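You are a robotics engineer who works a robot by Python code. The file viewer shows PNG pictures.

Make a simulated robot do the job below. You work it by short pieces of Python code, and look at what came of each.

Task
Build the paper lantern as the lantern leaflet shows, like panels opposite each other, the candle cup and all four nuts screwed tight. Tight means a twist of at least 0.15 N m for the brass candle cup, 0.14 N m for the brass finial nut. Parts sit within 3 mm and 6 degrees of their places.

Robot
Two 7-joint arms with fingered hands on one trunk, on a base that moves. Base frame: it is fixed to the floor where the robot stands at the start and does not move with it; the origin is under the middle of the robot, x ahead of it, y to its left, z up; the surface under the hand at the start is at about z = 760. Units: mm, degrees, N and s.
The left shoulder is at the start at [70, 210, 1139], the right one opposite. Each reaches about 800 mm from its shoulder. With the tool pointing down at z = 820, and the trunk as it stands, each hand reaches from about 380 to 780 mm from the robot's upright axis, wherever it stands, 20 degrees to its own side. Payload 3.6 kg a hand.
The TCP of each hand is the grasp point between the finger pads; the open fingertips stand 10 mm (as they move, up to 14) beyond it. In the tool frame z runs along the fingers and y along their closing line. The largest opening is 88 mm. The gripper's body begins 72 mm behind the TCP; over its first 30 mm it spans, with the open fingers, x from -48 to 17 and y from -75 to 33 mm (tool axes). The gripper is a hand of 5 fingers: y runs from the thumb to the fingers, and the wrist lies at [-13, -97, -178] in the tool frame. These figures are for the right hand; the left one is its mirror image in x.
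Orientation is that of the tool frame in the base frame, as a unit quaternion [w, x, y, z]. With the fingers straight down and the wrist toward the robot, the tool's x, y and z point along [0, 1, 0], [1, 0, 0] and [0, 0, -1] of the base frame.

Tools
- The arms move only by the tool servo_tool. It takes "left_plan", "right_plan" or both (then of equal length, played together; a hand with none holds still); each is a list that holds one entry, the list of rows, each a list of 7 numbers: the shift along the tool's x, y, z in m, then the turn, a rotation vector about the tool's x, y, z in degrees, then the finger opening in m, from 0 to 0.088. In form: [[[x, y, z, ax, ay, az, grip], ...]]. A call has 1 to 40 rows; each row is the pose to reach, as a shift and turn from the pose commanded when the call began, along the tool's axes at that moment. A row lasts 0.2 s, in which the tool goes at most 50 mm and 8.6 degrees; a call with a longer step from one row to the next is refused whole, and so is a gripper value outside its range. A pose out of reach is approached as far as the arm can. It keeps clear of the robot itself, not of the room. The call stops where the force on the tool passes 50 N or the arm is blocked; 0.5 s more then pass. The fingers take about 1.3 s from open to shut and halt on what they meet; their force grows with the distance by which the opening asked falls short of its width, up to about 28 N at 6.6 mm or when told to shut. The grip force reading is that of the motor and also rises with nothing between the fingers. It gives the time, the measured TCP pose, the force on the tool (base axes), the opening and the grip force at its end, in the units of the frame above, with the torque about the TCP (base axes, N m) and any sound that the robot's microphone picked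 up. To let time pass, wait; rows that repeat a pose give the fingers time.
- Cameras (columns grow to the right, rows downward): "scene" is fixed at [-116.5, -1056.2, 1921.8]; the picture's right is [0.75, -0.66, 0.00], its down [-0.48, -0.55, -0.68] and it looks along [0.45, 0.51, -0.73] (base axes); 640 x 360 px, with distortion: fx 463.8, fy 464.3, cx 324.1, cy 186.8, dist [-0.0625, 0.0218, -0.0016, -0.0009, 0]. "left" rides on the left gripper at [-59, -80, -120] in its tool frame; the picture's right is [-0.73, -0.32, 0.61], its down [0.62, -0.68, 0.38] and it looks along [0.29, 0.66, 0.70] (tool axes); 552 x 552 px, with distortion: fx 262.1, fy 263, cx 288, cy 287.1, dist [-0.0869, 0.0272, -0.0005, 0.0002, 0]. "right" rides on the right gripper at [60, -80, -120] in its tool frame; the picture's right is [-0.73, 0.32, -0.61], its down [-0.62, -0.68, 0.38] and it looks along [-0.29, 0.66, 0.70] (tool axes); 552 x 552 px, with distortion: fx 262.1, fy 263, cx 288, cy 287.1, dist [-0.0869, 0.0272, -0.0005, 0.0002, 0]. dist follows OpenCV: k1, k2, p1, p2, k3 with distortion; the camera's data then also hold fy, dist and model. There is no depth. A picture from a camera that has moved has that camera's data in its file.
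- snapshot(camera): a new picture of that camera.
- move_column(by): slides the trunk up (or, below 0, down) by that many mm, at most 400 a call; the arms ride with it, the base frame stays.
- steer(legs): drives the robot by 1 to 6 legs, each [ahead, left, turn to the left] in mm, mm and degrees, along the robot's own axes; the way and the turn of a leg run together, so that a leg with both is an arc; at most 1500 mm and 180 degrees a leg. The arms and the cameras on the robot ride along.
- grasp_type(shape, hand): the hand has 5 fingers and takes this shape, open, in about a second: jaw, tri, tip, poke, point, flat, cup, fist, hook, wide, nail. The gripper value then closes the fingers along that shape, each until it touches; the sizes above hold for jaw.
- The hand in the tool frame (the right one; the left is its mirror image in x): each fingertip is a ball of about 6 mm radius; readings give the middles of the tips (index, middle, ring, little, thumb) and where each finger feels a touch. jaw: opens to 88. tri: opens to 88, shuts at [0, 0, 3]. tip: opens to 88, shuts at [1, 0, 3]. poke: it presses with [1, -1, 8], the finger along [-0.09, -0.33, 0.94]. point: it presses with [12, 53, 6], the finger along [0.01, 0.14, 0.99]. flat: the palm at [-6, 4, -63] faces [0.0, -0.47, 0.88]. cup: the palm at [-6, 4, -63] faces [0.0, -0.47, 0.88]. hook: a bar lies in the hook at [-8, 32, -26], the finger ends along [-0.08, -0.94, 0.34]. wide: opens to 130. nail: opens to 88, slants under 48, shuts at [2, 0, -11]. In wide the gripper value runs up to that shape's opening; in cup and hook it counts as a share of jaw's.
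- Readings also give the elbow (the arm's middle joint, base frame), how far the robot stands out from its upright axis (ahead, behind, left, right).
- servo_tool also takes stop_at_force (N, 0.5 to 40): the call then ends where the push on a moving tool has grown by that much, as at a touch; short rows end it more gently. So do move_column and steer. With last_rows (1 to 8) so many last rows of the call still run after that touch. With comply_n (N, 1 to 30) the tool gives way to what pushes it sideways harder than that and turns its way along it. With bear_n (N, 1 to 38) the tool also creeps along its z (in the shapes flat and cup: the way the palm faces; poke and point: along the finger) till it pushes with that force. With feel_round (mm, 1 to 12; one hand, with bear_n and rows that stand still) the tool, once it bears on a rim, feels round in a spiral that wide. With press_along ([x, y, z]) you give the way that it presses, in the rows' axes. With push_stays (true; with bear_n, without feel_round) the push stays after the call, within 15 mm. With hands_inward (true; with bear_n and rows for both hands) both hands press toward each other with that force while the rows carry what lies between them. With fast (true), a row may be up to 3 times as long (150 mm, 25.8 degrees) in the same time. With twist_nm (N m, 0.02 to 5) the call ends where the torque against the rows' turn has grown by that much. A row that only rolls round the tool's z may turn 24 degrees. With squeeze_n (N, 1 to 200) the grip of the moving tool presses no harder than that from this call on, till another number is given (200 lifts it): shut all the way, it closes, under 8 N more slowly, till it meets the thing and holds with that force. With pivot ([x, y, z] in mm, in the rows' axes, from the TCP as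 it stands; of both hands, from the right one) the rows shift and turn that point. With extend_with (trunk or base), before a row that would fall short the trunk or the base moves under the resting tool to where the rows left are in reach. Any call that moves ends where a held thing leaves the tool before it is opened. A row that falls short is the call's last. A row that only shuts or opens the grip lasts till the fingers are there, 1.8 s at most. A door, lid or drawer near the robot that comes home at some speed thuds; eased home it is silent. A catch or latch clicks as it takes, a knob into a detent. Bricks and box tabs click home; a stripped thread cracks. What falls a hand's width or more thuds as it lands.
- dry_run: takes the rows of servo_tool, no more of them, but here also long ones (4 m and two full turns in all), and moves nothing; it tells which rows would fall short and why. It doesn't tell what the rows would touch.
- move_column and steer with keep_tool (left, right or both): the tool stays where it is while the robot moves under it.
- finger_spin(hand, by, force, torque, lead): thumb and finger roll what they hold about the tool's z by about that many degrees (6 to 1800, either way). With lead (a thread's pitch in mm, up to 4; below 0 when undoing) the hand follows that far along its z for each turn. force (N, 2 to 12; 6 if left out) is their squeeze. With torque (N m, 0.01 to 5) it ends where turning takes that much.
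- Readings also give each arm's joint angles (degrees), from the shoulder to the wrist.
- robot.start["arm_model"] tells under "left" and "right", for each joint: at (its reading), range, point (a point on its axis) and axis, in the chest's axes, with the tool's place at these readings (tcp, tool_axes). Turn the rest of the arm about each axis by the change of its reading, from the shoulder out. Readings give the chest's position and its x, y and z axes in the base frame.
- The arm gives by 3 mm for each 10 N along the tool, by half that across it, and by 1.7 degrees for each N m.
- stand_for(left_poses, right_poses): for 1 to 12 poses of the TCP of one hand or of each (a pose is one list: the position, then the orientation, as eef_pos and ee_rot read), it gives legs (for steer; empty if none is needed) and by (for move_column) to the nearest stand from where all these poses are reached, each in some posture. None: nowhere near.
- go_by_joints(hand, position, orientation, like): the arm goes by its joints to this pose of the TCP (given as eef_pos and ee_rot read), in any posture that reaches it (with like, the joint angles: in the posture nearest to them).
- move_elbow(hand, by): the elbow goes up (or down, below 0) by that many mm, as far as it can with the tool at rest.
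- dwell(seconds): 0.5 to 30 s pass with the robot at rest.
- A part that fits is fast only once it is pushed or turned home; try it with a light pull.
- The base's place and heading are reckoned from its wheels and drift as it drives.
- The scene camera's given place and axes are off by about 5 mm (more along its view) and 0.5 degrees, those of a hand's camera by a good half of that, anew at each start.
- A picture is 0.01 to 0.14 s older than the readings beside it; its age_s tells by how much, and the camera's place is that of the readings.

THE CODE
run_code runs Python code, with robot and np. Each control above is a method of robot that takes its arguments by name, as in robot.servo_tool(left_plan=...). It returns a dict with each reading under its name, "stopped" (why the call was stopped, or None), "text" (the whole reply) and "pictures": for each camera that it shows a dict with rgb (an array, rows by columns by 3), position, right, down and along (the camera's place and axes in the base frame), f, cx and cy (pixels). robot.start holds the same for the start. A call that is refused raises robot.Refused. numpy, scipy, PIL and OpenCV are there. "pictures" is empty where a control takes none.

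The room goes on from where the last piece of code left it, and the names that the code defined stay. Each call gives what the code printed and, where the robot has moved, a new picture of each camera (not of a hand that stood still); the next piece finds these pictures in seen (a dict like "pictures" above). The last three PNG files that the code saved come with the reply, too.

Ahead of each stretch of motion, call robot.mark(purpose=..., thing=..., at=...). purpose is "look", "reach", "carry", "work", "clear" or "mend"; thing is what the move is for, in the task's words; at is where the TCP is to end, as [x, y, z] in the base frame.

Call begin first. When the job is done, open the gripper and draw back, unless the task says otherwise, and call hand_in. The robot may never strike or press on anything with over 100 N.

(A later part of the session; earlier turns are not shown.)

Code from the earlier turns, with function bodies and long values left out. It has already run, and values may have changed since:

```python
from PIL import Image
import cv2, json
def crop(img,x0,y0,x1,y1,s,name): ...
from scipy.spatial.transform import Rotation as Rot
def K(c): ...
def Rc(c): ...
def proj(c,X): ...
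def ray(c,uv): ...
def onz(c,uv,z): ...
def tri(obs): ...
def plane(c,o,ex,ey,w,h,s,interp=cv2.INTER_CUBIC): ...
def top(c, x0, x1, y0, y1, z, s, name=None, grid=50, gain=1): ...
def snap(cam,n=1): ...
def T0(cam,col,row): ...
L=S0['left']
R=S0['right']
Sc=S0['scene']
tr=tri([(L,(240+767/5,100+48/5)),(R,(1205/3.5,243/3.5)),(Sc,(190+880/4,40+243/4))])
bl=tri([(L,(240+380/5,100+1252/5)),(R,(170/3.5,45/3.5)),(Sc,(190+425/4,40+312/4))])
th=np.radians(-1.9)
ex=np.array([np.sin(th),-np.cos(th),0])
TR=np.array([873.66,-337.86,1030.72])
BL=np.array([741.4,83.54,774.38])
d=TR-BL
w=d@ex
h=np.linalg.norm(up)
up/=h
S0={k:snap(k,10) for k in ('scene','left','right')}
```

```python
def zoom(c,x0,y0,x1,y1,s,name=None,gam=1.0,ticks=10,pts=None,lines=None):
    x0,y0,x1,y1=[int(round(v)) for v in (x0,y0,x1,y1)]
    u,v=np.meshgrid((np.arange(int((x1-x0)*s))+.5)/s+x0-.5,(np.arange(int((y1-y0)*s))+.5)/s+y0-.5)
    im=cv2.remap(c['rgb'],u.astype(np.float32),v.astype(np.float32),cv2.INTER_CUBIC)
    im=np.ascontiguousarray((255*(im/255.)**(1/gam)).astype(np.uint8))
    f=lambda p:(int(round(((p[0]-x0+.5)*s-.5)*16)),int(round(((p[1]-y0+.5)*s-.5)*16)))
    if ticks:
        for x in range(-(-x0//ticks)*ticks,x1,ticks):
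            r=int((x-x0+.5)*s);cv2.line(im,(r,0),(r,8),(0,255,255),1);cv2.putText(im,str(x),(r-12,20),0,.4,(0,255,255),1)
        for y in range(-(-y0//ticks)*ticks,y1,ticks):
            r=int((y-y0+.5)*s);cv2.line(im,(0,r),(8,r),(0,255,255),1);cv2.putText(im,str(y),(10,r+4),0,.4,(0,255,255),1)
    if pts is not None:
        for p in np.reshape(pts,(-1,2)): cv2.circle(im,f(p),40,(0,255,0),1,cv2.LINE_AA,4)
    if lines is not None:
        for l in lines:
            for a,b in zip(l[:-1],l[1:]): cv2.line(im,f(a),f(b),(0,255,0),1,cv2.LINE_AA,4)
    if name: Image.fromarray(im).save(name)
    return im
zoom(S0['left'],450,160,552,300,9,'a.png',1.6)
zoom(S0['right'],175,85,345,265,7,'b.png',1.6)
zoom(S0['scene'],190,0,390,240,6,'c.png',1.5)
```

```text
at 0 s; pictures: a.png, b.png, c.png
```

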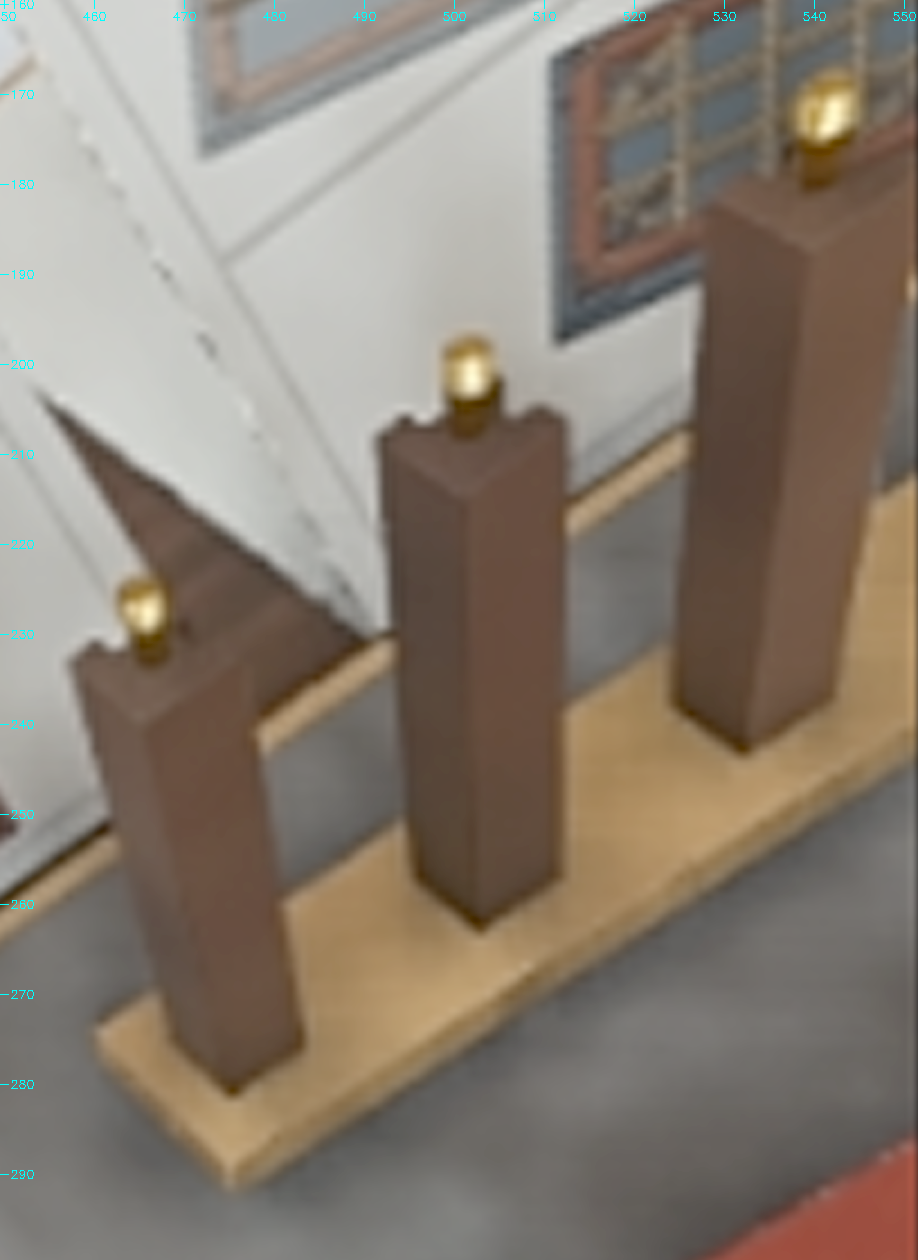

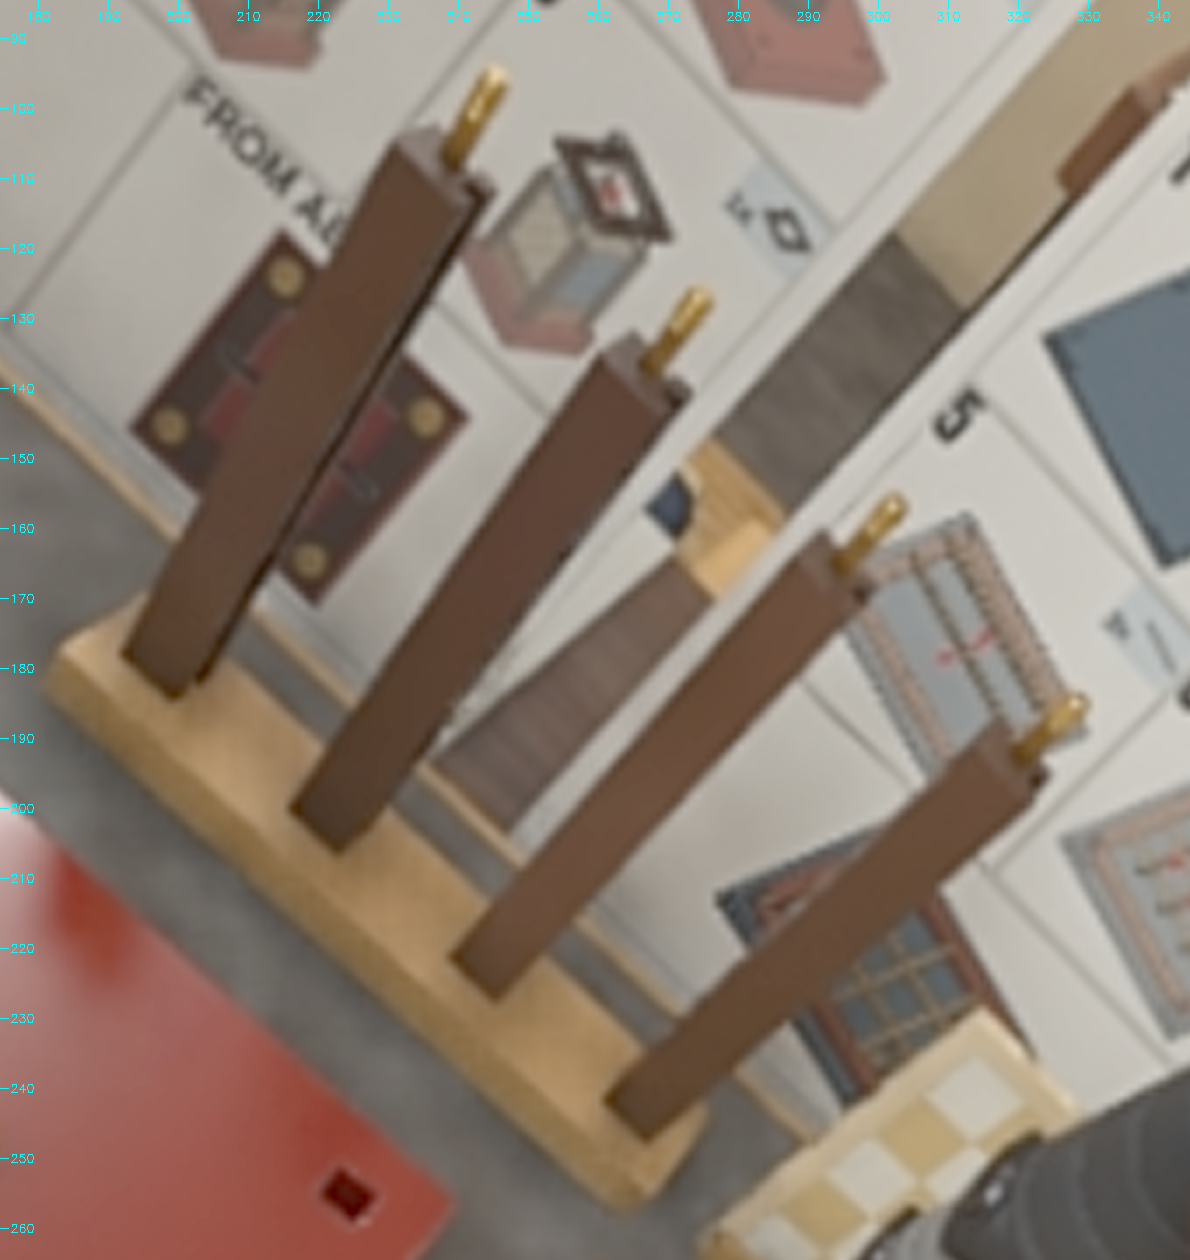

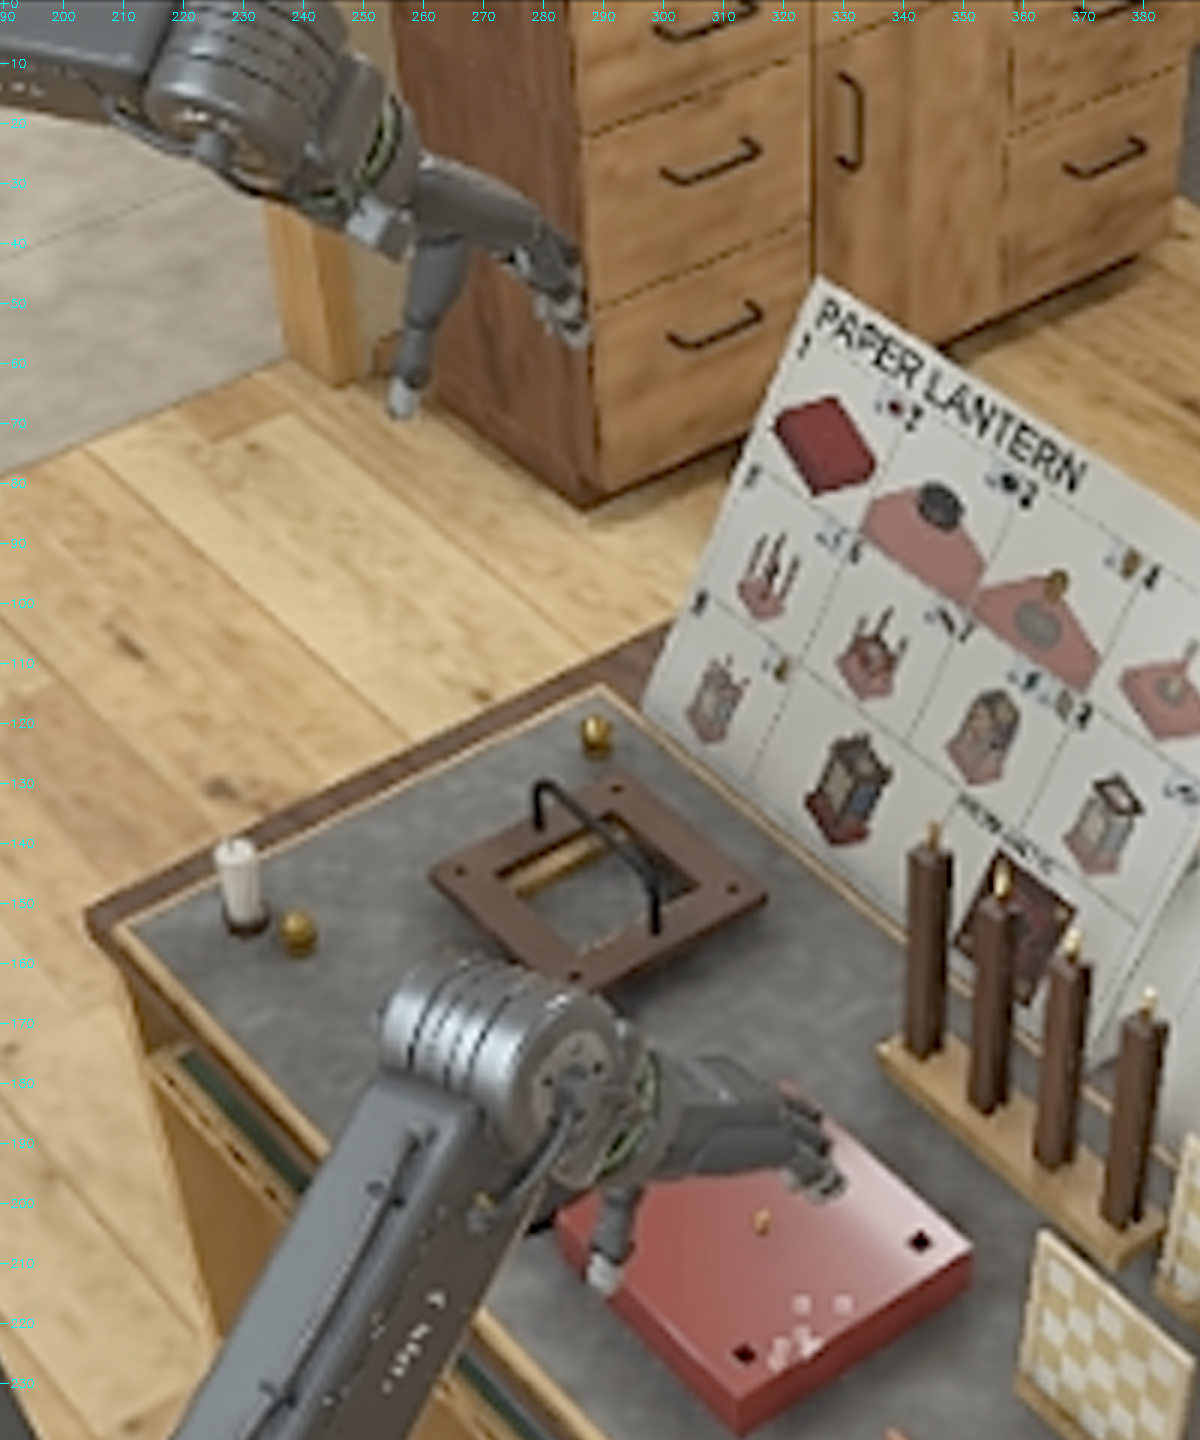

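```python
AM=robot.start['arm_model']
def rod(a,t):
    Kx=np.array([[0,-a[2],a[1]],[a[2],0,-a[0]],[-a[1],a[0],0]]);return np.eye(3)+np.sin(t)*Kx+(1-np.cos(t))*Kx@Kx
ARM={}
for h in AM:
    m=AM[h];ax=np.array(m['axis']);ax/=np.linalg.norm(ax,axis=1)[:,None]
    ARM[h]=dict(q0=np.array(m['at']),ax=ax,pt=np.array(m['point']),rng=np.array(m['range']),tcp=np.array(m['tcp']),R=np.array(m['tool_axes']).T)
def fk(h,q,jac=False):
    m=ARM[h];R=np.eye(3);t=np.zeros(3);pts=[];axs=[]
    for i in range(7):
        pts.append(R@m['pt'][i]+t);axs.append(R@m['ax'][i])
        Ri=rod(m['ax'][i],np.radians(q[i]-m['q0'][i]));ti=m['pt'][i]-Ri@m['pt'][i]
        t=R@ti+t;R=R@Ri
    p=R@m['tcp']+t;Rt=R@m['R']
    if jac:
        axs=np.array(axs);pts=np.array(pts)
        return p,Rt,np.r_[np.cross(axs,p-pts).T,axs.T*200],pts
    return p,Rt
def Rz(d): return Rot.from_euler('z',d,degrees=True).as_matrix()
R0=np.array([[0,1,0],[1,0,0],[0,0,-1.]])
def Ry(yaw,pitch=0,roll=0):
    # pitch>0: fingers lean toward tool +y (wrist lower) ; roll about tool y
    return Rz(yaw)@R0@Rot.from_euler('x',-pitch,degrees=True).as_matrix()@Rot.from_euler('y',roll,degrees=True).as_matrix()
def ik(h,p,R,q,it=60,center=.05):
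    q=np.array(q,float);rng=ARM[h]['rng'];mid=rng.mean(1);half=(rng[:,1]-rng[:,0])/2
    for k in range(it):
        pp,RR,J,_=fk(h,q,True)
        e=np.r_[p-pp,Rot.from_matrix(R@RR.T).as_rotvec()*200]
        n=np.linalg.norm(e)
        if n>80:e*=80/n
        w=np.ones(7)
        for rep in range(2):
            Jw=J*w
            Ji=Jw.T@np.linalg.inv(Jw@Jw.T+25*np.eye(6))
            g=-((q-mid)/half)**5*center*(k<it-8)*3
            dq=np.degrees(Ji@e+(np.eye(7)-Ji@Jw)@(g*w))
            bad=((q+dq)<rng[:,0])|((q+dq)>rng[:,1])
            if not bad.any():break
            w[bad]=0
        q=np.clip(q+dq,rng[:,0],rng[:,1])
    pp,RR,J,pts=fk(h,q,True)
    err=np.linalg.norm(np.r_[p-pp,Rot.from_matrix(R@RR.T).as_rotvec()*200])
    return q,err,np.min(np.minimum(q-rng[:,0],rng[:,1]-q)),pts
import time
t0=time.time()
for ch in (1139,1240,1340):
  print('chest',ch)
  for (x,y,z) in [(490,0,840),(550,60,950),(430,-60,950),(660,0,940),(430,-350,800),(660,-350,880)]:
    s=''
    for sgn in (-1,1):
        q=np.array([10,40,30,90,30,-40,0.]);out=[]
        q,*_=ik('right',np.array([x,y,z-ch]),Ry(30),q)
        for yaw in (range(30,211,30) if sgn>0 else range(0,-121,-30)):
            q,err,mg,pts=ik('right',np.array([x,y,z-ch]),Ry(yaw),q,30)
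            out.append(f'{yaw}:{int(mg) if err<2 else "X"}')
        s+=' '.join(out[::sgn])+' '
    print((x,y,z),s)
print(time.time()-t0)
```

```text
chest 1139
(490, 0, 840) -120:X -90:0 -60:1 -30:5 0:9 30:18 60:34 90:28 120:11 150:0 180:X 210:X 
(550, 60, 950) -120:X -90:X -60:0 -30:5 0:12 30:21 60:29 90:17 120:0 150:X 180:X 210:X 
(430, -60, 950) -120:0 -90:2 -60:7 -30:8 0:10 30:12 60:19 90:24 120:10 150:0 180:X 210:X 
(660, 0, 940) -120:X -90:X -60:X -30:5 0:13 30:23 60:21 90:X 120:X 150:X 180:X 210:X 
(430, -350, 800) -120:0 -90:0 -60:0 -30:5 0:23 30:32 60:25 90:8 120:1 150:0 180:X 210:X 
(660, -350, 880) -120:X -90:0 -60:7 -30:13 0:24 30:21 60:X 90:X 120:X 150:X 180:X 210:X 
chest 1240
(490, 0, 840) -120:X -90:X -60:X -30:0 0:4 30:16 60:30 90:27 120:12 150:0 180:X 210:X 
(550, 60, 950) -120:X -90:X -60:0 -30:4 0:10 30:21 60:33 90:22 120:2 150:X 180:X 210:X 
(430, -60, 950) -120:X -90:0 -60:5 -30:3 0:5 30:16 60:23 90:31 120:15 150:3 180:0 210:0 
(660, 0, 940) -120:X -90:X -60:X -30:5 0:12 30:24 60:24 90:X 120:X 150:X 180:X 210:X 
(430, -350, 800) -120:X -90:X -60:X -30:12 0:31 30:38 60:28 90:12 120:4 150:0 180:0 210:X 
(660, -350, 880) -120:X -90:X -60:4 -30:18 0:30 30:25 60:X 90:X 120:X 150:X 180:X 210:X 
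chest 1340
(490, 0, 840) -120:X -90:X -60:X -30:7 0:19 30:30 60:37 90:30 120:11 150:X 180:X 210:X 
(550, 60, 950) -120:X -90:X -60:0 -30:5 0:4 30:20 60:32 90:24 120:X 150:X 180:X 210:X 
(430, -60, 950) -120:X -90:X -60:X -30:0 0:2 30:14 60:30 90:29 120:16 150:5 180:0 210:0 
(660, 0, 940) -120:X -90:X -60:X -30:3 0:20 30:23 60:X 90:X 120:X 150:X 180:X 210:X 
(430, -350, 800) -120:3 -90:9 -60:18 -30:30 0:42 30:43 60:28 90:11 120:0 150:X 180:X 210:X 
(660, -350, 880) -120:X -90:X -60:X -30:34 0:29 30:X 60:X 90:X 120:X 150:X 180:X 210:X 
3.884535074234009
at 0 s; pictures: none, as the robot has not moved
```

```python
zoom(S0['scene'],140,140,440,360,4.5,'a.png',1.8,ticks=20,lines=[proj(S0['scene'],np.array([[x+0.033*y,y,z] for y in np.linspace(150,-800,20)])) for x,z in [(370,775),(370,0)]]+[proj(S0['scene'],np.array([[267*np.cos(a),267*np.sin(a),z] for a in np.linspace(0,6.3,40)])) for z in (0,)])
top(S0['right'],250,850,-850,100,777,1.5,'b.png',gain=1.4)
rs=np.random.RandomState(0)
def best(h,p,R,n=6):
    b=(-9,None)
    rng=ARM[h]['rng']
    for i in range(n):
        q,err,mg,pts=ik(h,p,R,rng.mean(1)+rs.uniform(-.6,.6,7)*(rng[:,1]-rng[:,0])/2,45)
        if err<2 and mg>b[0]: b=(mg,q,pts[3])
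    return b
for ch in (1000,1070,1139,1220):
  for dx in (0,40):
    for dy in (-280,-330):
        a=best('right',np.array([660-dx,-437-dy,935-ch]),Ry(-92));b=best('right',np.array([547-dx,-388-dy,950-ch]),Ry(88))
        print(ch,dx,dy,np.round(a[0]),a[1],np.round(b[0]),b[1])
```

```text
1000 0 -280 -9 None 5.0 [104.08  37.05 -89.3   76.88 126.21 -75.98 -47.8 ]
1000 0 -330 -9 None -9 None
1000 40 -280 -9 None 8.0 [105.37  43.05 -89.45  89.42 125.55 -72.78 -41.8 ]
1000 40 -330 -9 None 21.0 [ 119.64   34.42 -110.5    88.49  -40.01   60.36  133.99]
1070 0 -280 -9 None 11.0 [ 95.99  39.15 -89.06  81.3  121.31 -69.87 -49.27]
1070 0 -330 -9 None 14.0 [ 95.88  32.9  -88.86  80.36 119.27 -67.27 -44.29]
1070 40 -280 -9 None 18.0 [102.35  44.76 -97.29  93.55 -55.53  63.24 134.35]
1070 40 -330 -9 None 22.0 [103.75  37.86 -99.25  92.69 124.15 -59.01 -40.9 ]
1139 0 -280 -9 None 23.0 [  97.39   38.79 -103.88   82.33  -52.28   57.89  123.3 ]
1139 0 -330 -9 None 20.0 [ 88.73  33.36 -90.31  81.42 115.34 -61.48 -46.91]
1139 40 -280 -9 None 1.0 [-59.28 146.02  41.76  94.57 -22.78  40.83 107.93]
1139 40 -330 -9 None 18.0 [ 83.35  38.44 -82.93  93.69 106.9  -62.75 -37.95]
1220 0 -280 -9 None 32.0 [  94.71   35.41 -115.48   79.47  -44.96   47.27  113.34]
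1220 0 -330 -9 None 24.0 [ 78.72  32.04 -89.3   78.51 -69.96  56.75 128.75]
1220 40 -280 -9 None 33.0 [  88.17   43.24 -104.26   91.85  -61.3    48.42  125.8 ]
1220 40 -330 -9 None 35.0 [  88.5    36.43 -104.75   90.95  -63.89   45.54  132.45]
at 0 s; pictures: a.png, b.png
```

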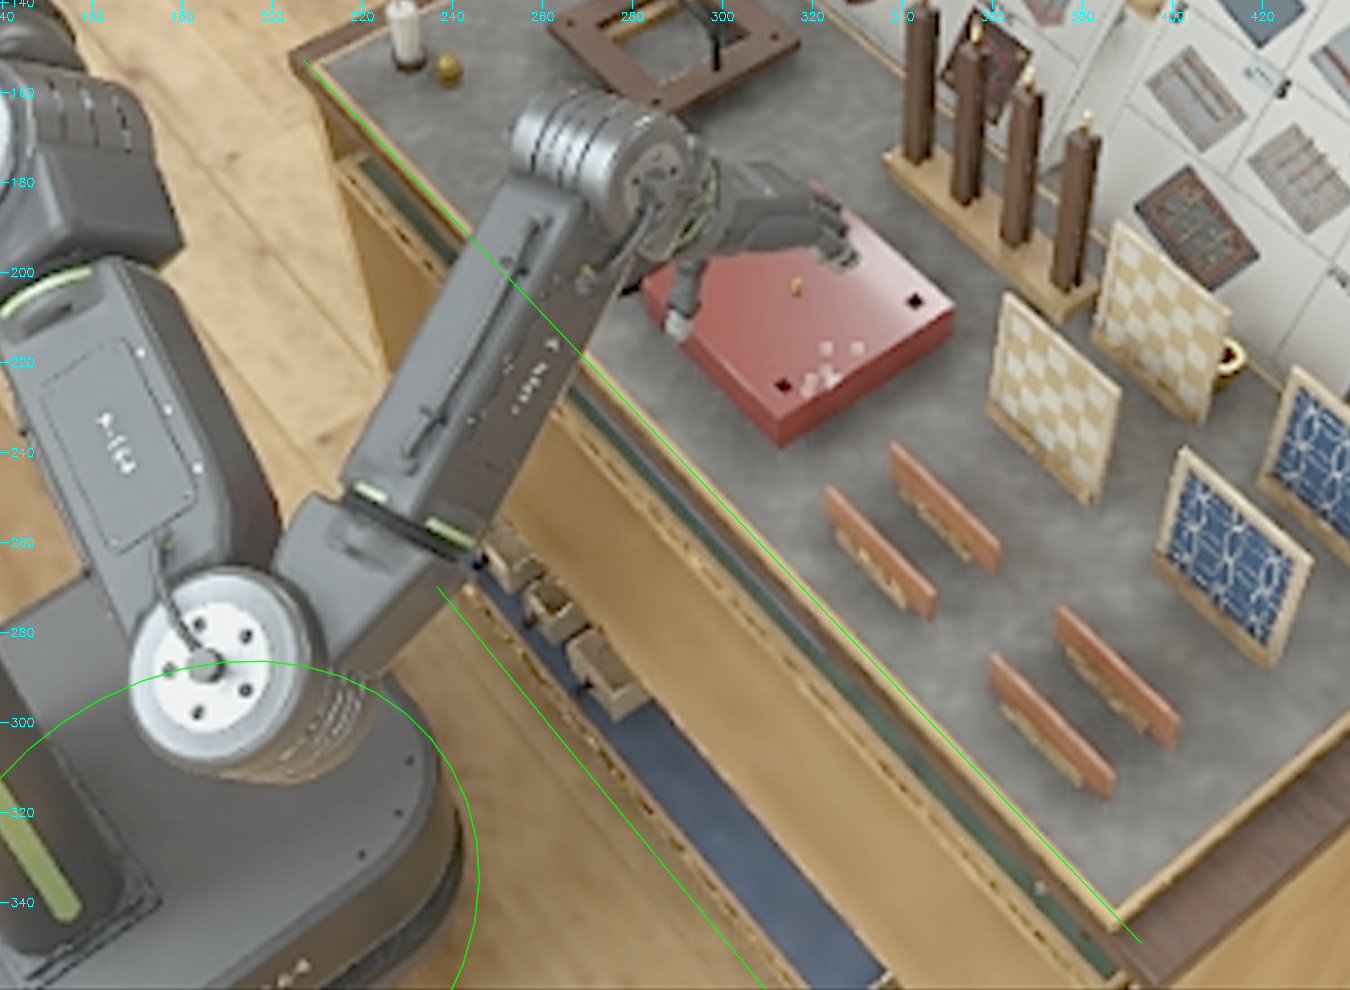

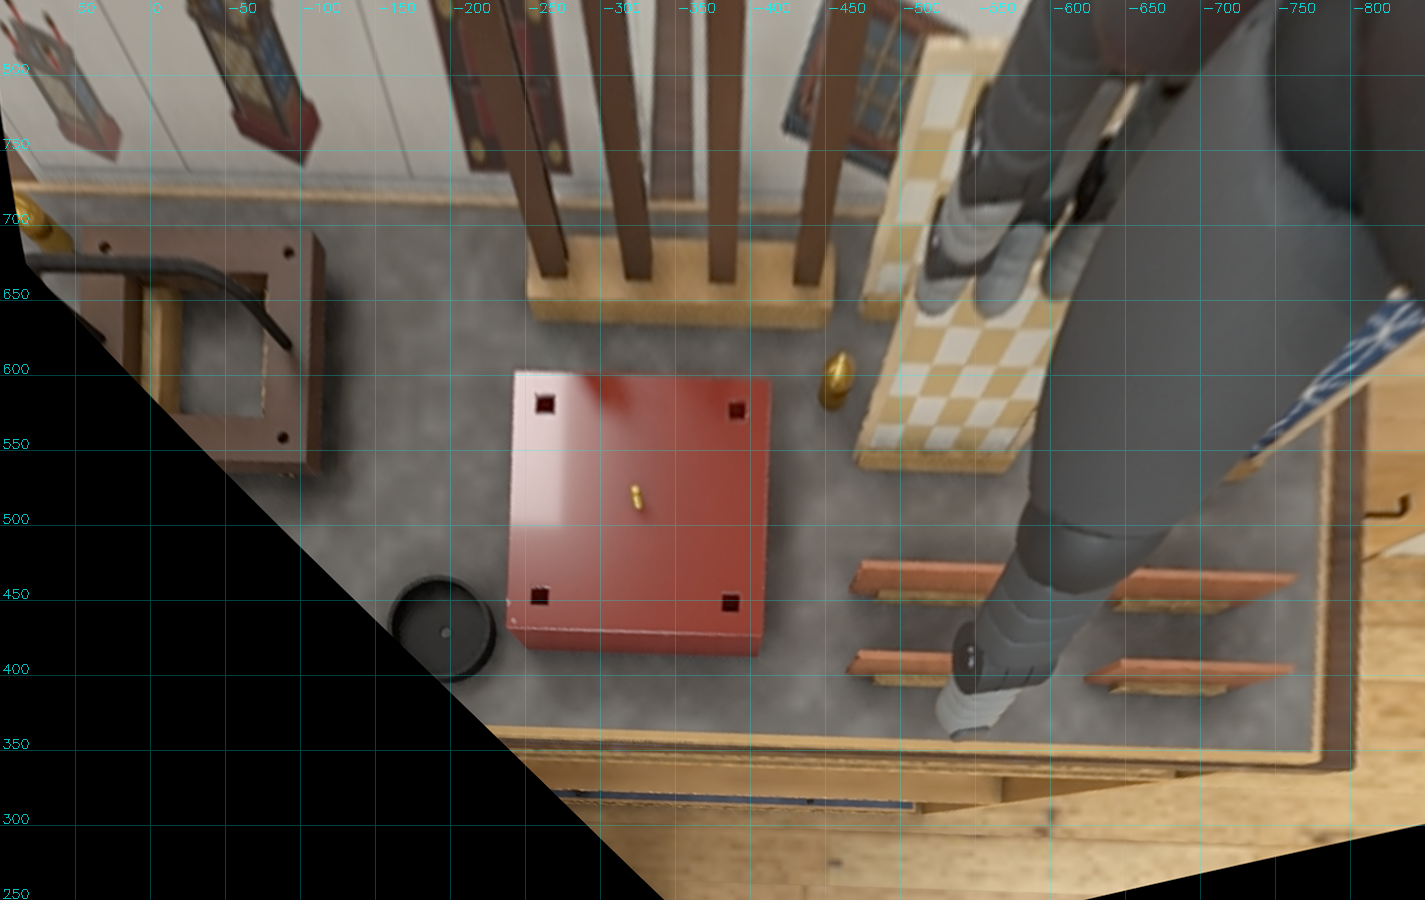

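```python
poses=[('right',(656,-437,935),-92),('right',(547,-388,960),88),('right',(690,-560,800),-2),('right',(650,-690,880),-2),('right',(400,-690,805),-2),('right',(405,-520,805),-2),('right',(490,-275,845),-92),('right',(490,-275,1090),88),('right',(490,-390,1090),88),('right',(430,-330,1090),-2),
('left',(700,65,790),-2),('left',(437,77,830),-2),('left',(550,-277,960),-92),('left',(490,-332,830),-20),('left',(430,-388,990),-20),('left',(658,-330,935),-2)]
t0=time.time()
for ch in (1139,1220):
    for dy in (-170,-210,-250):
        print(ch,dy,[int(best(h,np.array(p)-[50,dy,ch],Ry(y),5)[0]) for h,p,y in poses])
print(time.time()-t0)
```

```text
1139 -170 [0, 17, 46, 39, 36, 10, -9, 16, 14, 2, 40, 4, 23, 15, 6, 7]
1139 -210 [-9, 16, 30, 32, 29, 6, 1, 20, 17, 4, 28, 7, 19, 9, 13, 15]
1139 -250 [-9, 17, 40, 30, 22, 3, -9, 19, 18, 0, 38, 10, 26, 17, 16, 16]
1220 -170 [-9, 19, 47, 30, 47, 21, 2, 24, 21, -9, 29, 15, 25, 15, 5, 5]
1220 -210 [0, 19, 52, 46, 39, 18, -9, 8, 16, -9, 48, 17, 22, 10, -9, 14]
1220 -250 [0, 24, 28, 34, 32, 15, 0, 32, 15, 1, 51, 20, 35, 4, 12, 21]
12.642555713653564
at 0 s; pictures: none, as the robot has not moved
```

```python
for ch in (1139,1220):
    for dy in (-190,-230):
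      for roll in (0,10,20,-10):
        a=best('right',np.array((656,-437,940))-[50,dy,ch],Ry(-92,0,roll),10);b=best('right',np.array((547,-388,965))-[50,dy,ch],Ry(88,0,roll),10)
        print(ch,dy,roll,Ry(-92,0,roll)@[-13,-97,-178],int(a[0]),a[1],int(b[0]),b[1])
```

```text
1139 -190 0 [ -9.61  97.39 178.  ] -9 None 18 [ 100.53   56.59 -104.     95.01  -52.98   62.7   120.13]
1139 -190 10 [-40.3   98.47 173.04] -9 None 6 [ 92.63  52.3  -94.36  85.97 128.19 -74.56 -56.83]
1139 -190 20 [-69.67  99.49 162.82] -9 None 3 [ 103.66   44.8  -115.27   76.22  -34.03   77.16  116.8 ]
1139 -190 -10 [ 21.48  96.31 177.55] 0 [106.92 -22.83 140.52  51.76   8.39  74.55 -92.14] 24 [ 95.26  61.83 -96.38 103.43 -63.77  56.98 122.41]
1139 -230 0 [ -9.61  97.39 178.  ] -9 None 17 [ 93.24  52.93 -93.99  96.72 -59.93  63.06 128.46]
1139 -230 10 [-40.3   98.47 173.04] -9 None 11 [ 96.3   48.05 -99.74  87.73 -49.77  69.1  126.21]
1139 -230 20 [-69.67  99.49 162.82] -9 None 7 [ 102.83   41.38 -113.55   78.14  -34.51   73.52  121.  ]
1139 -230 -10 [ 21.48  96.31 177.55] -9 None 32 [ 105.65   55.79 -109.86  105.12  -60.59   48.67  125.88]
1220 -190 0 [ -9.61  97.39 178.  ] 0 [ 102.22   13.38 -141.2    62.3    98.2   -80.46  134.86] 17 [ 73.73  55.93 -81.55  93.1  112.29 -63.91 -59.79]
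1220 -190 10 [-40.3   98.47 173.04] 1 [ 101.99   20.1  -134.17   73.79  -96.81   80.    -30.75] 15 [  87.21   50.64 -101.1    83.68  -51.38   65.87  115.62]
1220 -190 20 [-69.67  99.49 162.82] 0 [ 100.39   25.16 -129.75   82.8    69.72  -80.9   161.98] 8 [  91.3    43.99 -110.55   73.21  -39.46   72.71  112.67]
1220 -190 -10 [ 21.48  96.31 177.55] 0 [ 94.9  -22.81 133.48  46.51  14.86  71.12 -89.52] 32 [ 85.68  60.57 -98.66 101.49 -67.36  48.4  117.4 ]
1220 -230 0 [ -9.61  97.39 178.  ] 0 [ 102.29    6.99 -143.53   59.64  -76.43   80.68  -43.87] 30 [  92.39   50.75 -107.5    94.8   -56.83   50.86  120.  ]
1220 -230 10 [-40.3   98.47 173.04] 0 [ 101.98   14.04 -135.     71.49  -92.85   80.64  -28.74] 11 [ 75.03  47.05 -82.68  85.52 116.09 -69.97 -54.35]
1220 -230 20 [-69.67  99.49 162.82] 2 [ 103.01   16.69 -135.14   80.6  -102.78   78.42  -14.73] 9 [  86.45   41.5  -101.93   75.18  -45.74   71.73  119.86]
1220 -230 -10 [ 21.48  96.31 177.55] 0 [ 96.6  -22.7  144.38  42.97   4.59  74.61 -82.08] 34 [ 84.27  56.06 -96.84 103.19 107.08 -46.86 -54.33]
at 0 s; pictures: none, as the robot has not moved
```

```python
for dx in (20,50):
  for ch in (1100,1180,1260,1340):
    dy=-220
    r=[best(h,np.array(p)-[dx,dy,ch],R,12) for h,p,R in [('right',(430,-330,1090),Ry(-2)),('right',(430,-330,950),Ry(-2)),('right',(430,-330,845),Ry(-2)),('right',(656,-437,945),Ry(-92,0,10)),('right',(547,-388,965),Ry(88,0,10))]]
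    print(dx,ch,[int(a[0]) for a in r],r[0][1],r[3][1])
```

```text
20 1100 [5, 4, 6, 0, 7] [ 144.72   42.4  -112.31  129.14  -86.05   75.16  -94.69] [ 117.86    8.29 -145.97   64.81  -73.98   80.46  -44.06]
20 1180 [4, 5, 5, 0, 14] [-34.75 142.82  52.54 136.77  81.12 -62.76  98.62] [ 105.82   11.52 -137.82   63.42   93.49  -80.56  142.09]
20 1260 [4, 4, 7, 0, 20] [ 123.85   39.56 -123.07  139.78 -119.19   71.25  -72.25] [  92.01   12.18 -129.28   56.42  -98.53   80.41  -36.02]
20 1340 [4, 3, 22, 3, 20] [ 104.52   39.82 -122.35  137.69   42.72  -76.24  111.25] [ 49.31 -19.28  28.7   41.21 -71.55 -77.36  98.58]
50 1100 [5, -9, 0, 0, 11] [-19.94 141.32  55.67 134.25 101.04 -65.4   86.95] [ 122.     11.72 -144.99   76.24  103.9   -80.25  142.33]
50 1180 [1, -9, 0, 0, 14] [ 138.12   42.43 -116.33  142.36  -99.67   73.18  -78.81] [ 109.2    15.17 -137.64   74.93  -88.39   81.    -31.18]
50 1260 [-9, 0, 8, 0, 15] None [  95.51   16.06 -130.96   68.99   80.72  -80.88  151.52]
50 1340 [0, 4, 22, 0, 25] [ 111.76   34.89 -130.63  143.36 -138.08   75.22  -58.12] [ 40.37 -22.7   24.6   57.14 -69.14 -79.9   91.99]
at 0 s; pictures: none, as the robot has not moved
```

```python
ST={}
def upd(r,show=True):
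    global ST,LAST
    LAST=r
    for k,v in r.items():
        if k not in('pictures','text'): ST[k]=v
    if show: print(r['text'])
    return r
upd(robot.start,False)
robot.mark(purpose='reach',thing='drip dish',at=[429,-198,790])
upd(robot.steer(legs=[[10,-240,0]]),False);print(LAST['stopped'])
upd(robot.move_column(by=70))
S1={k:snap(k,6) for k in ('scene','left','right')}
top(S1['scene'],330,780,-800,150,777,1.6,'a.png',gain=1.3)
top(S1['left'],330,780,-800,150,777,1.6,'b.png',gain=1.3)
top(S1['right'],330,780,-800,150,777,1.6,'c.png',gain=1.3)
```

```text
None
time_s: 4.2
left_eef_pos: [541.5, -340.5, 1265.2]
left_ee_rot: [-0.002, 0.707, 0.708, 0.001]
left_wrist_force: [0.2, -0.7, 0.4]
left_moment: [-0.01, 0.02, 0.0]
left_width: 87.5
left_gripper_force: 0.0
left_shape: jaw
left_fingertips: [[-5.0, 48.9, 1.3], [9.1, 49.6, 3.6], [23.4, 49.9, 0.6], [36.1, 48.1, -16.0], [0.3, -50.0, 0.8]]
left_joint angles: [130.7, 0.3, -101.2, 71.1, -82.8, 80.7, -110.1]
left_elbow: [317.2, -65.1, 1405.5]
right_eef_pos: [373.5, -683.7, 1076.8]
right_ee_rot: [-0.001, 0.707, 0.707, 0.0]
right_wrist_force: [0.5, -0.2, -0.7]
right_moment: [-0.02, 0.0, 0.0]
right_width: 87.4
right_gripper_force: 0.1
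right_shape: jaw
right_fingertips: [[5.4, 48.6, 1.8], [-9.3, 49.6, 3.6], [-22.7, 49.8, 0.1], [-36.5, 47.7, -16.6], [0.0, -50.0, 0.6]]
right_joint angles: [-43.4, 65.9, 66.4, 128.9, 77.5, -81.0, 16.6]
right_elbow: [16.4, -746.6, 1126.8]
trunk travel left (down, up): [-745.0, 195.0]
robot x, y, heading: [6.4, -252.1, 0.1]
stands out: [597.0, 267.0, 267.0, 568.0]
chest position: [10.3, -250.3, 1208.7]
chest axes: [[1.0, 0.0002, -0.002], [-0.0002, 1.0, 0.002], [0.002, -0.002, 1.0]]
at 4 s; pictures: scene, right, left, a.png, b.png, c.png
```

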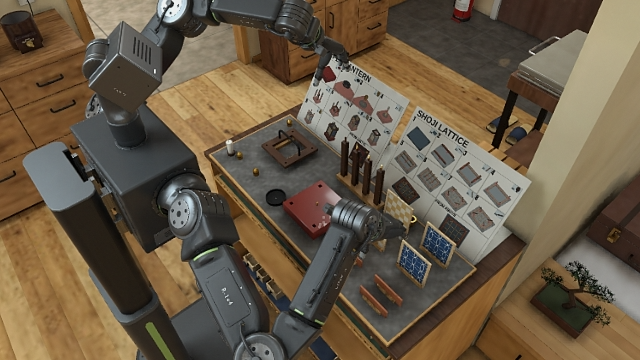

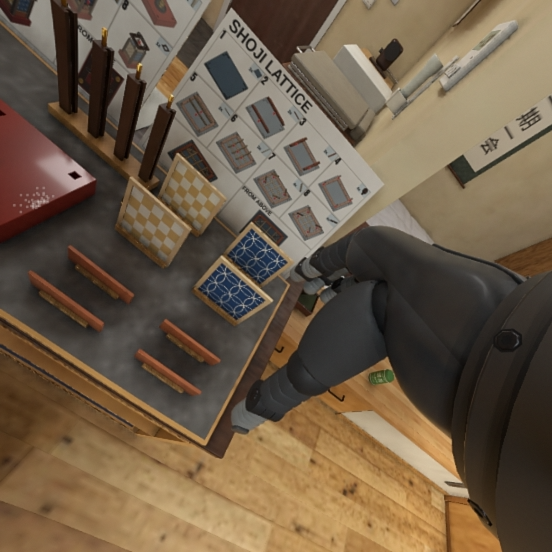

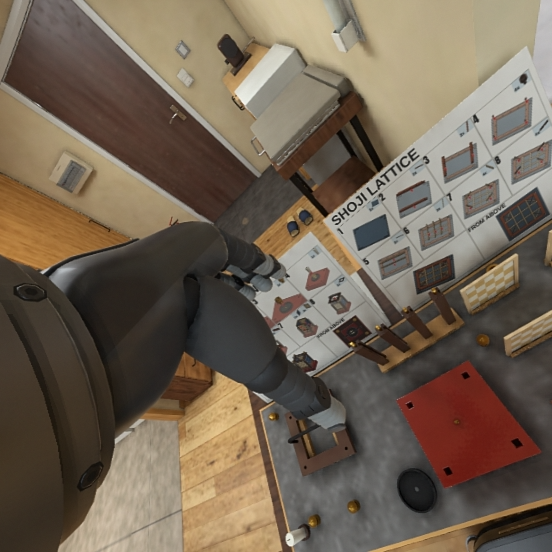

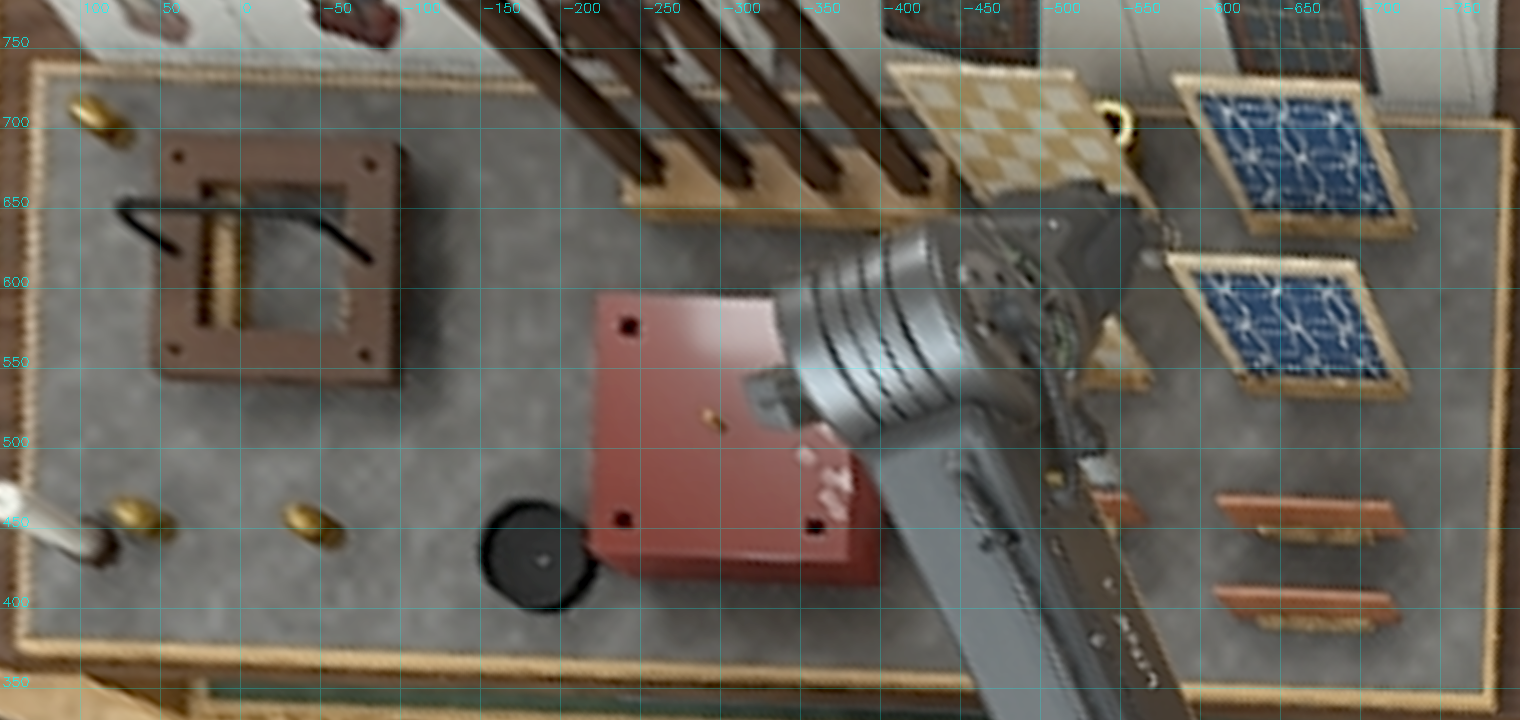

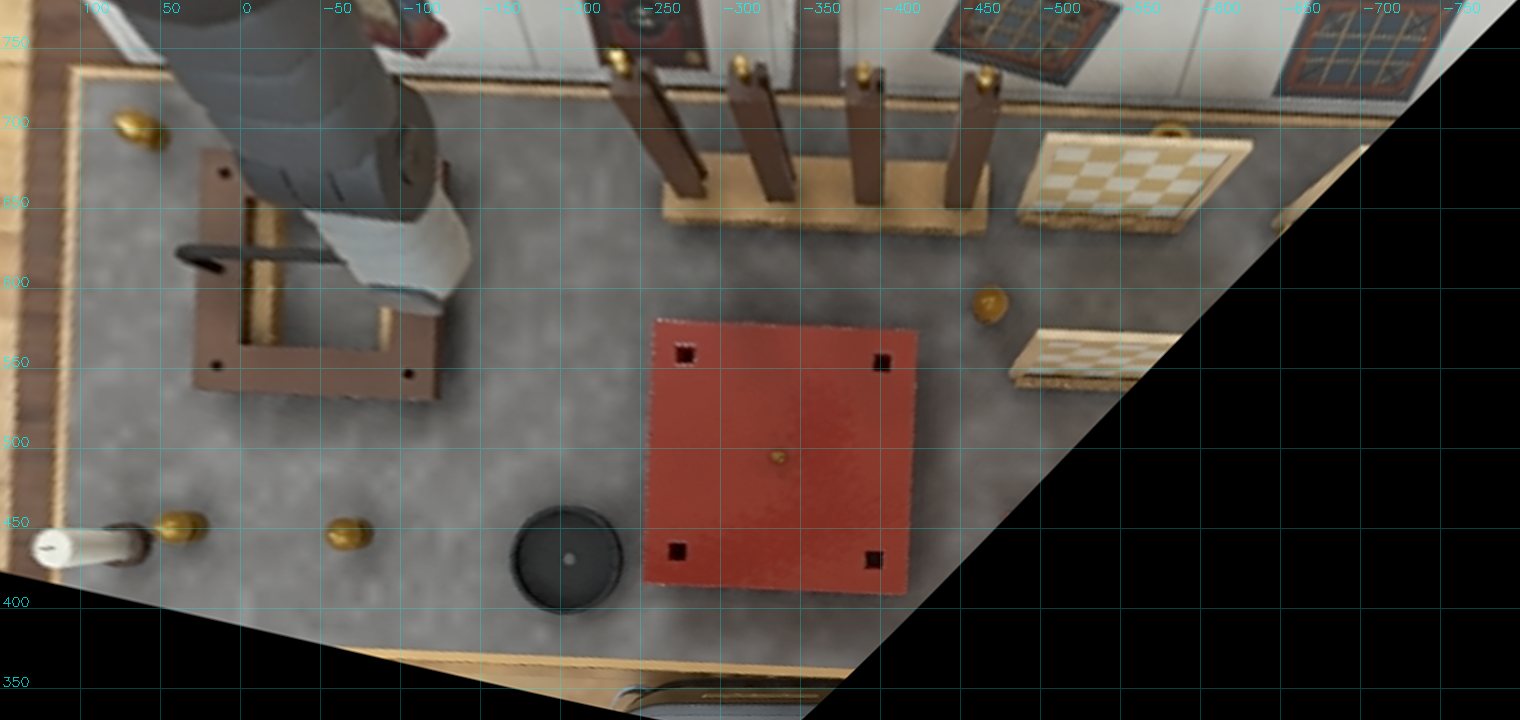

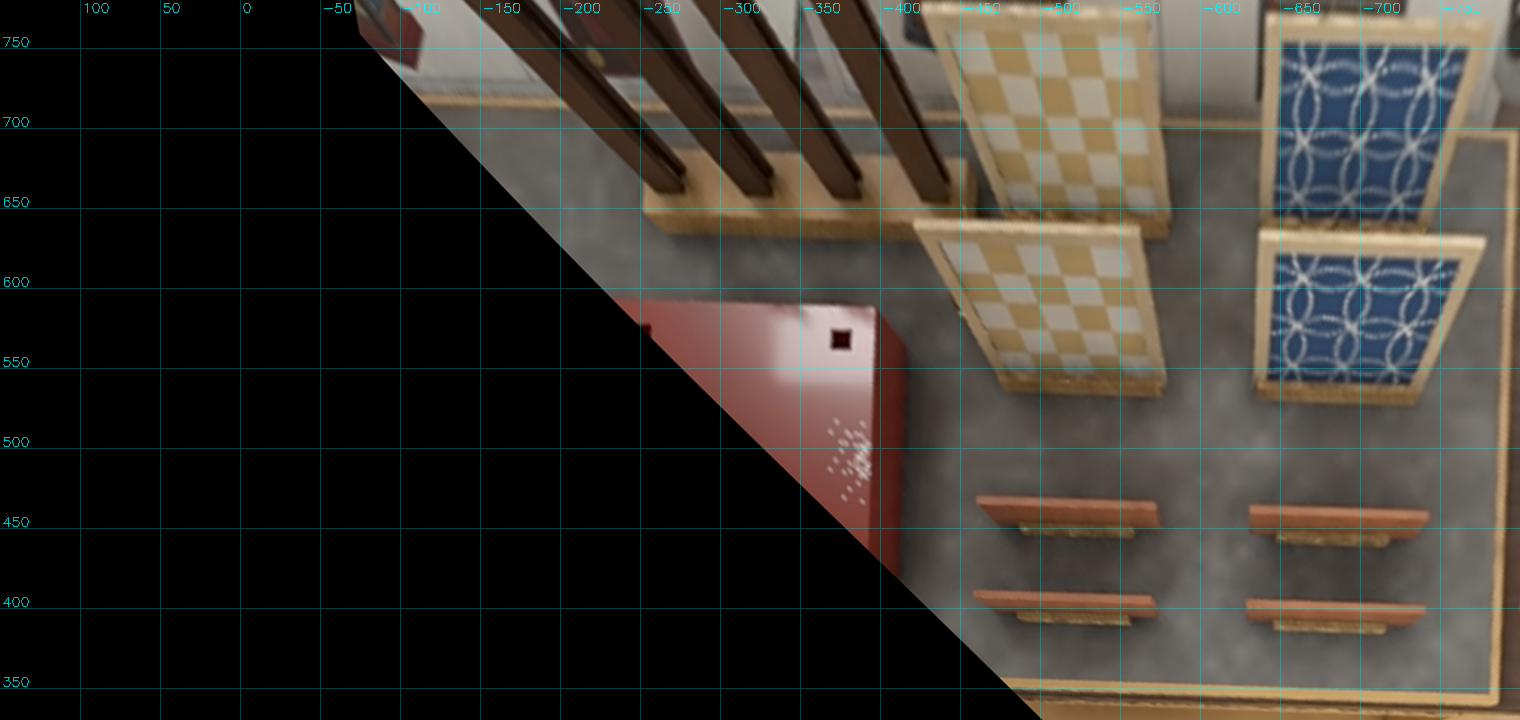

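```python
def qR(q): return Rot.from_quat([q[1],q[2],q[3],q[0]]).as_matrix()
def Rq(R):
    q=Rot.from_matrix(R).as_quat(); return [q[3],q[0],q[1],q[2]]
# nominal mounts
for h in ('left','right'):
    for c,r in ((S0[h],robot.start),(S1[h],ST)):
        Rt=qR(r[h+'_ee_rot']); print(h,Rt.T@(c['position']-r[h+'_eef_pos']),np.round((Rc(c)@Rt).ravel(),4).tolist())
sift=cv2.SIFT_create(contrastThreshold=0.02)
def feats(c,mask=None):
    g=cv2.cvtColor(c['rgb'],cv2.COLOR_RGB2GRAY)
    g=cv2.resize(g,None,fx=2,fy=2,interpolation=cv2.INTER_CUBIC)
    k,d=cv2.SIFT_create(contrastThreshold=0.02,enable_precise_upscale=True).detectAndCompute(g,None)
    p=(np.array([a.pt for a in k])+.5)/2-.5
    return p,d
def match(c1,c2,tol=3):
    for c in (c1,c2):
        if 'ft' not in c: c['ft']=feats(c)
    p1,d1=c1['ft'];p2,d2=c2['ft']
    m=cv2.BFMatcher().knnMatch(d1,d2,k=2)
    out=[]
    for a,b in m:
        if a.distance<.75*b.distance:
            X,res=tri([(c1,p1[a.queryIdx]),(c2,p2[a.trainIdx])])
            if max(np.abs(res).max(),0)<tol and (X-c1['position'])@c1['along']>100 and np.linalg.norm(X-c1['position'])<4000: out.append((p1[a.queryIdx],p2[a.trainIdx],X,np.abs(res).max()))
    return out
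V=dict(L0=S0['left'],L1=S1['left'],R0=S0['right'],R1=S1['right'],Sc=S0['scene'])
import itertools
for a,b in itertools.combinations(V,2):
    m=match(V[a],V[b],5);print(a,b,len(m),np.median([x[3] for x in m]) if m else None)
zoom(S1['left'],385,345,552,525,7,'a.png',1.5)
zoom(S0['right'],0,170,130,290,9,'b.png',2)
zoom(S0['scene'],380,180,450,240,14,'c.png',1.3)
```

```text
left [ -58.08  -79.55 -120.54] [-0.727, -0.3234, 0.6057, 0.623, -0.6815, 0.384, 0.2886, 0.6565, 0.6969]
left [ -59.18  -80.05 -120.54] [-0.7276, -0.3225, 0.6055, 0.6224, -0.6814, 0.3851, 0.2884, 0.6571, 0.6965]
right [  60.67  -78.57 -119.9 ] [-0.7247, 0.3227, -0.6088, -0.625, -0.6798, 0.3837, -0.2901, 0.6586, 0.6944]
right [  59.57  -79.17 -118.7 ] [-0.726, 0.3231, -0.6071, -0.6237, -0.6813, 0.3832, -0.2898, 0.6568, 0.6962]
L0 L1 513 0.2
L0 R0 206 2.1
L0 R1 76 1.5
L0 Sc 289 1.3
L1 R0 247 3.1
L1 R1 243 2.4
L1 Sc 315 1.9
R0 R1 448 0.9
R0 Sc 181 1.5
R1 Sc 199 2.3
at 4 s; pictures: a.png, b.png, c.png
```

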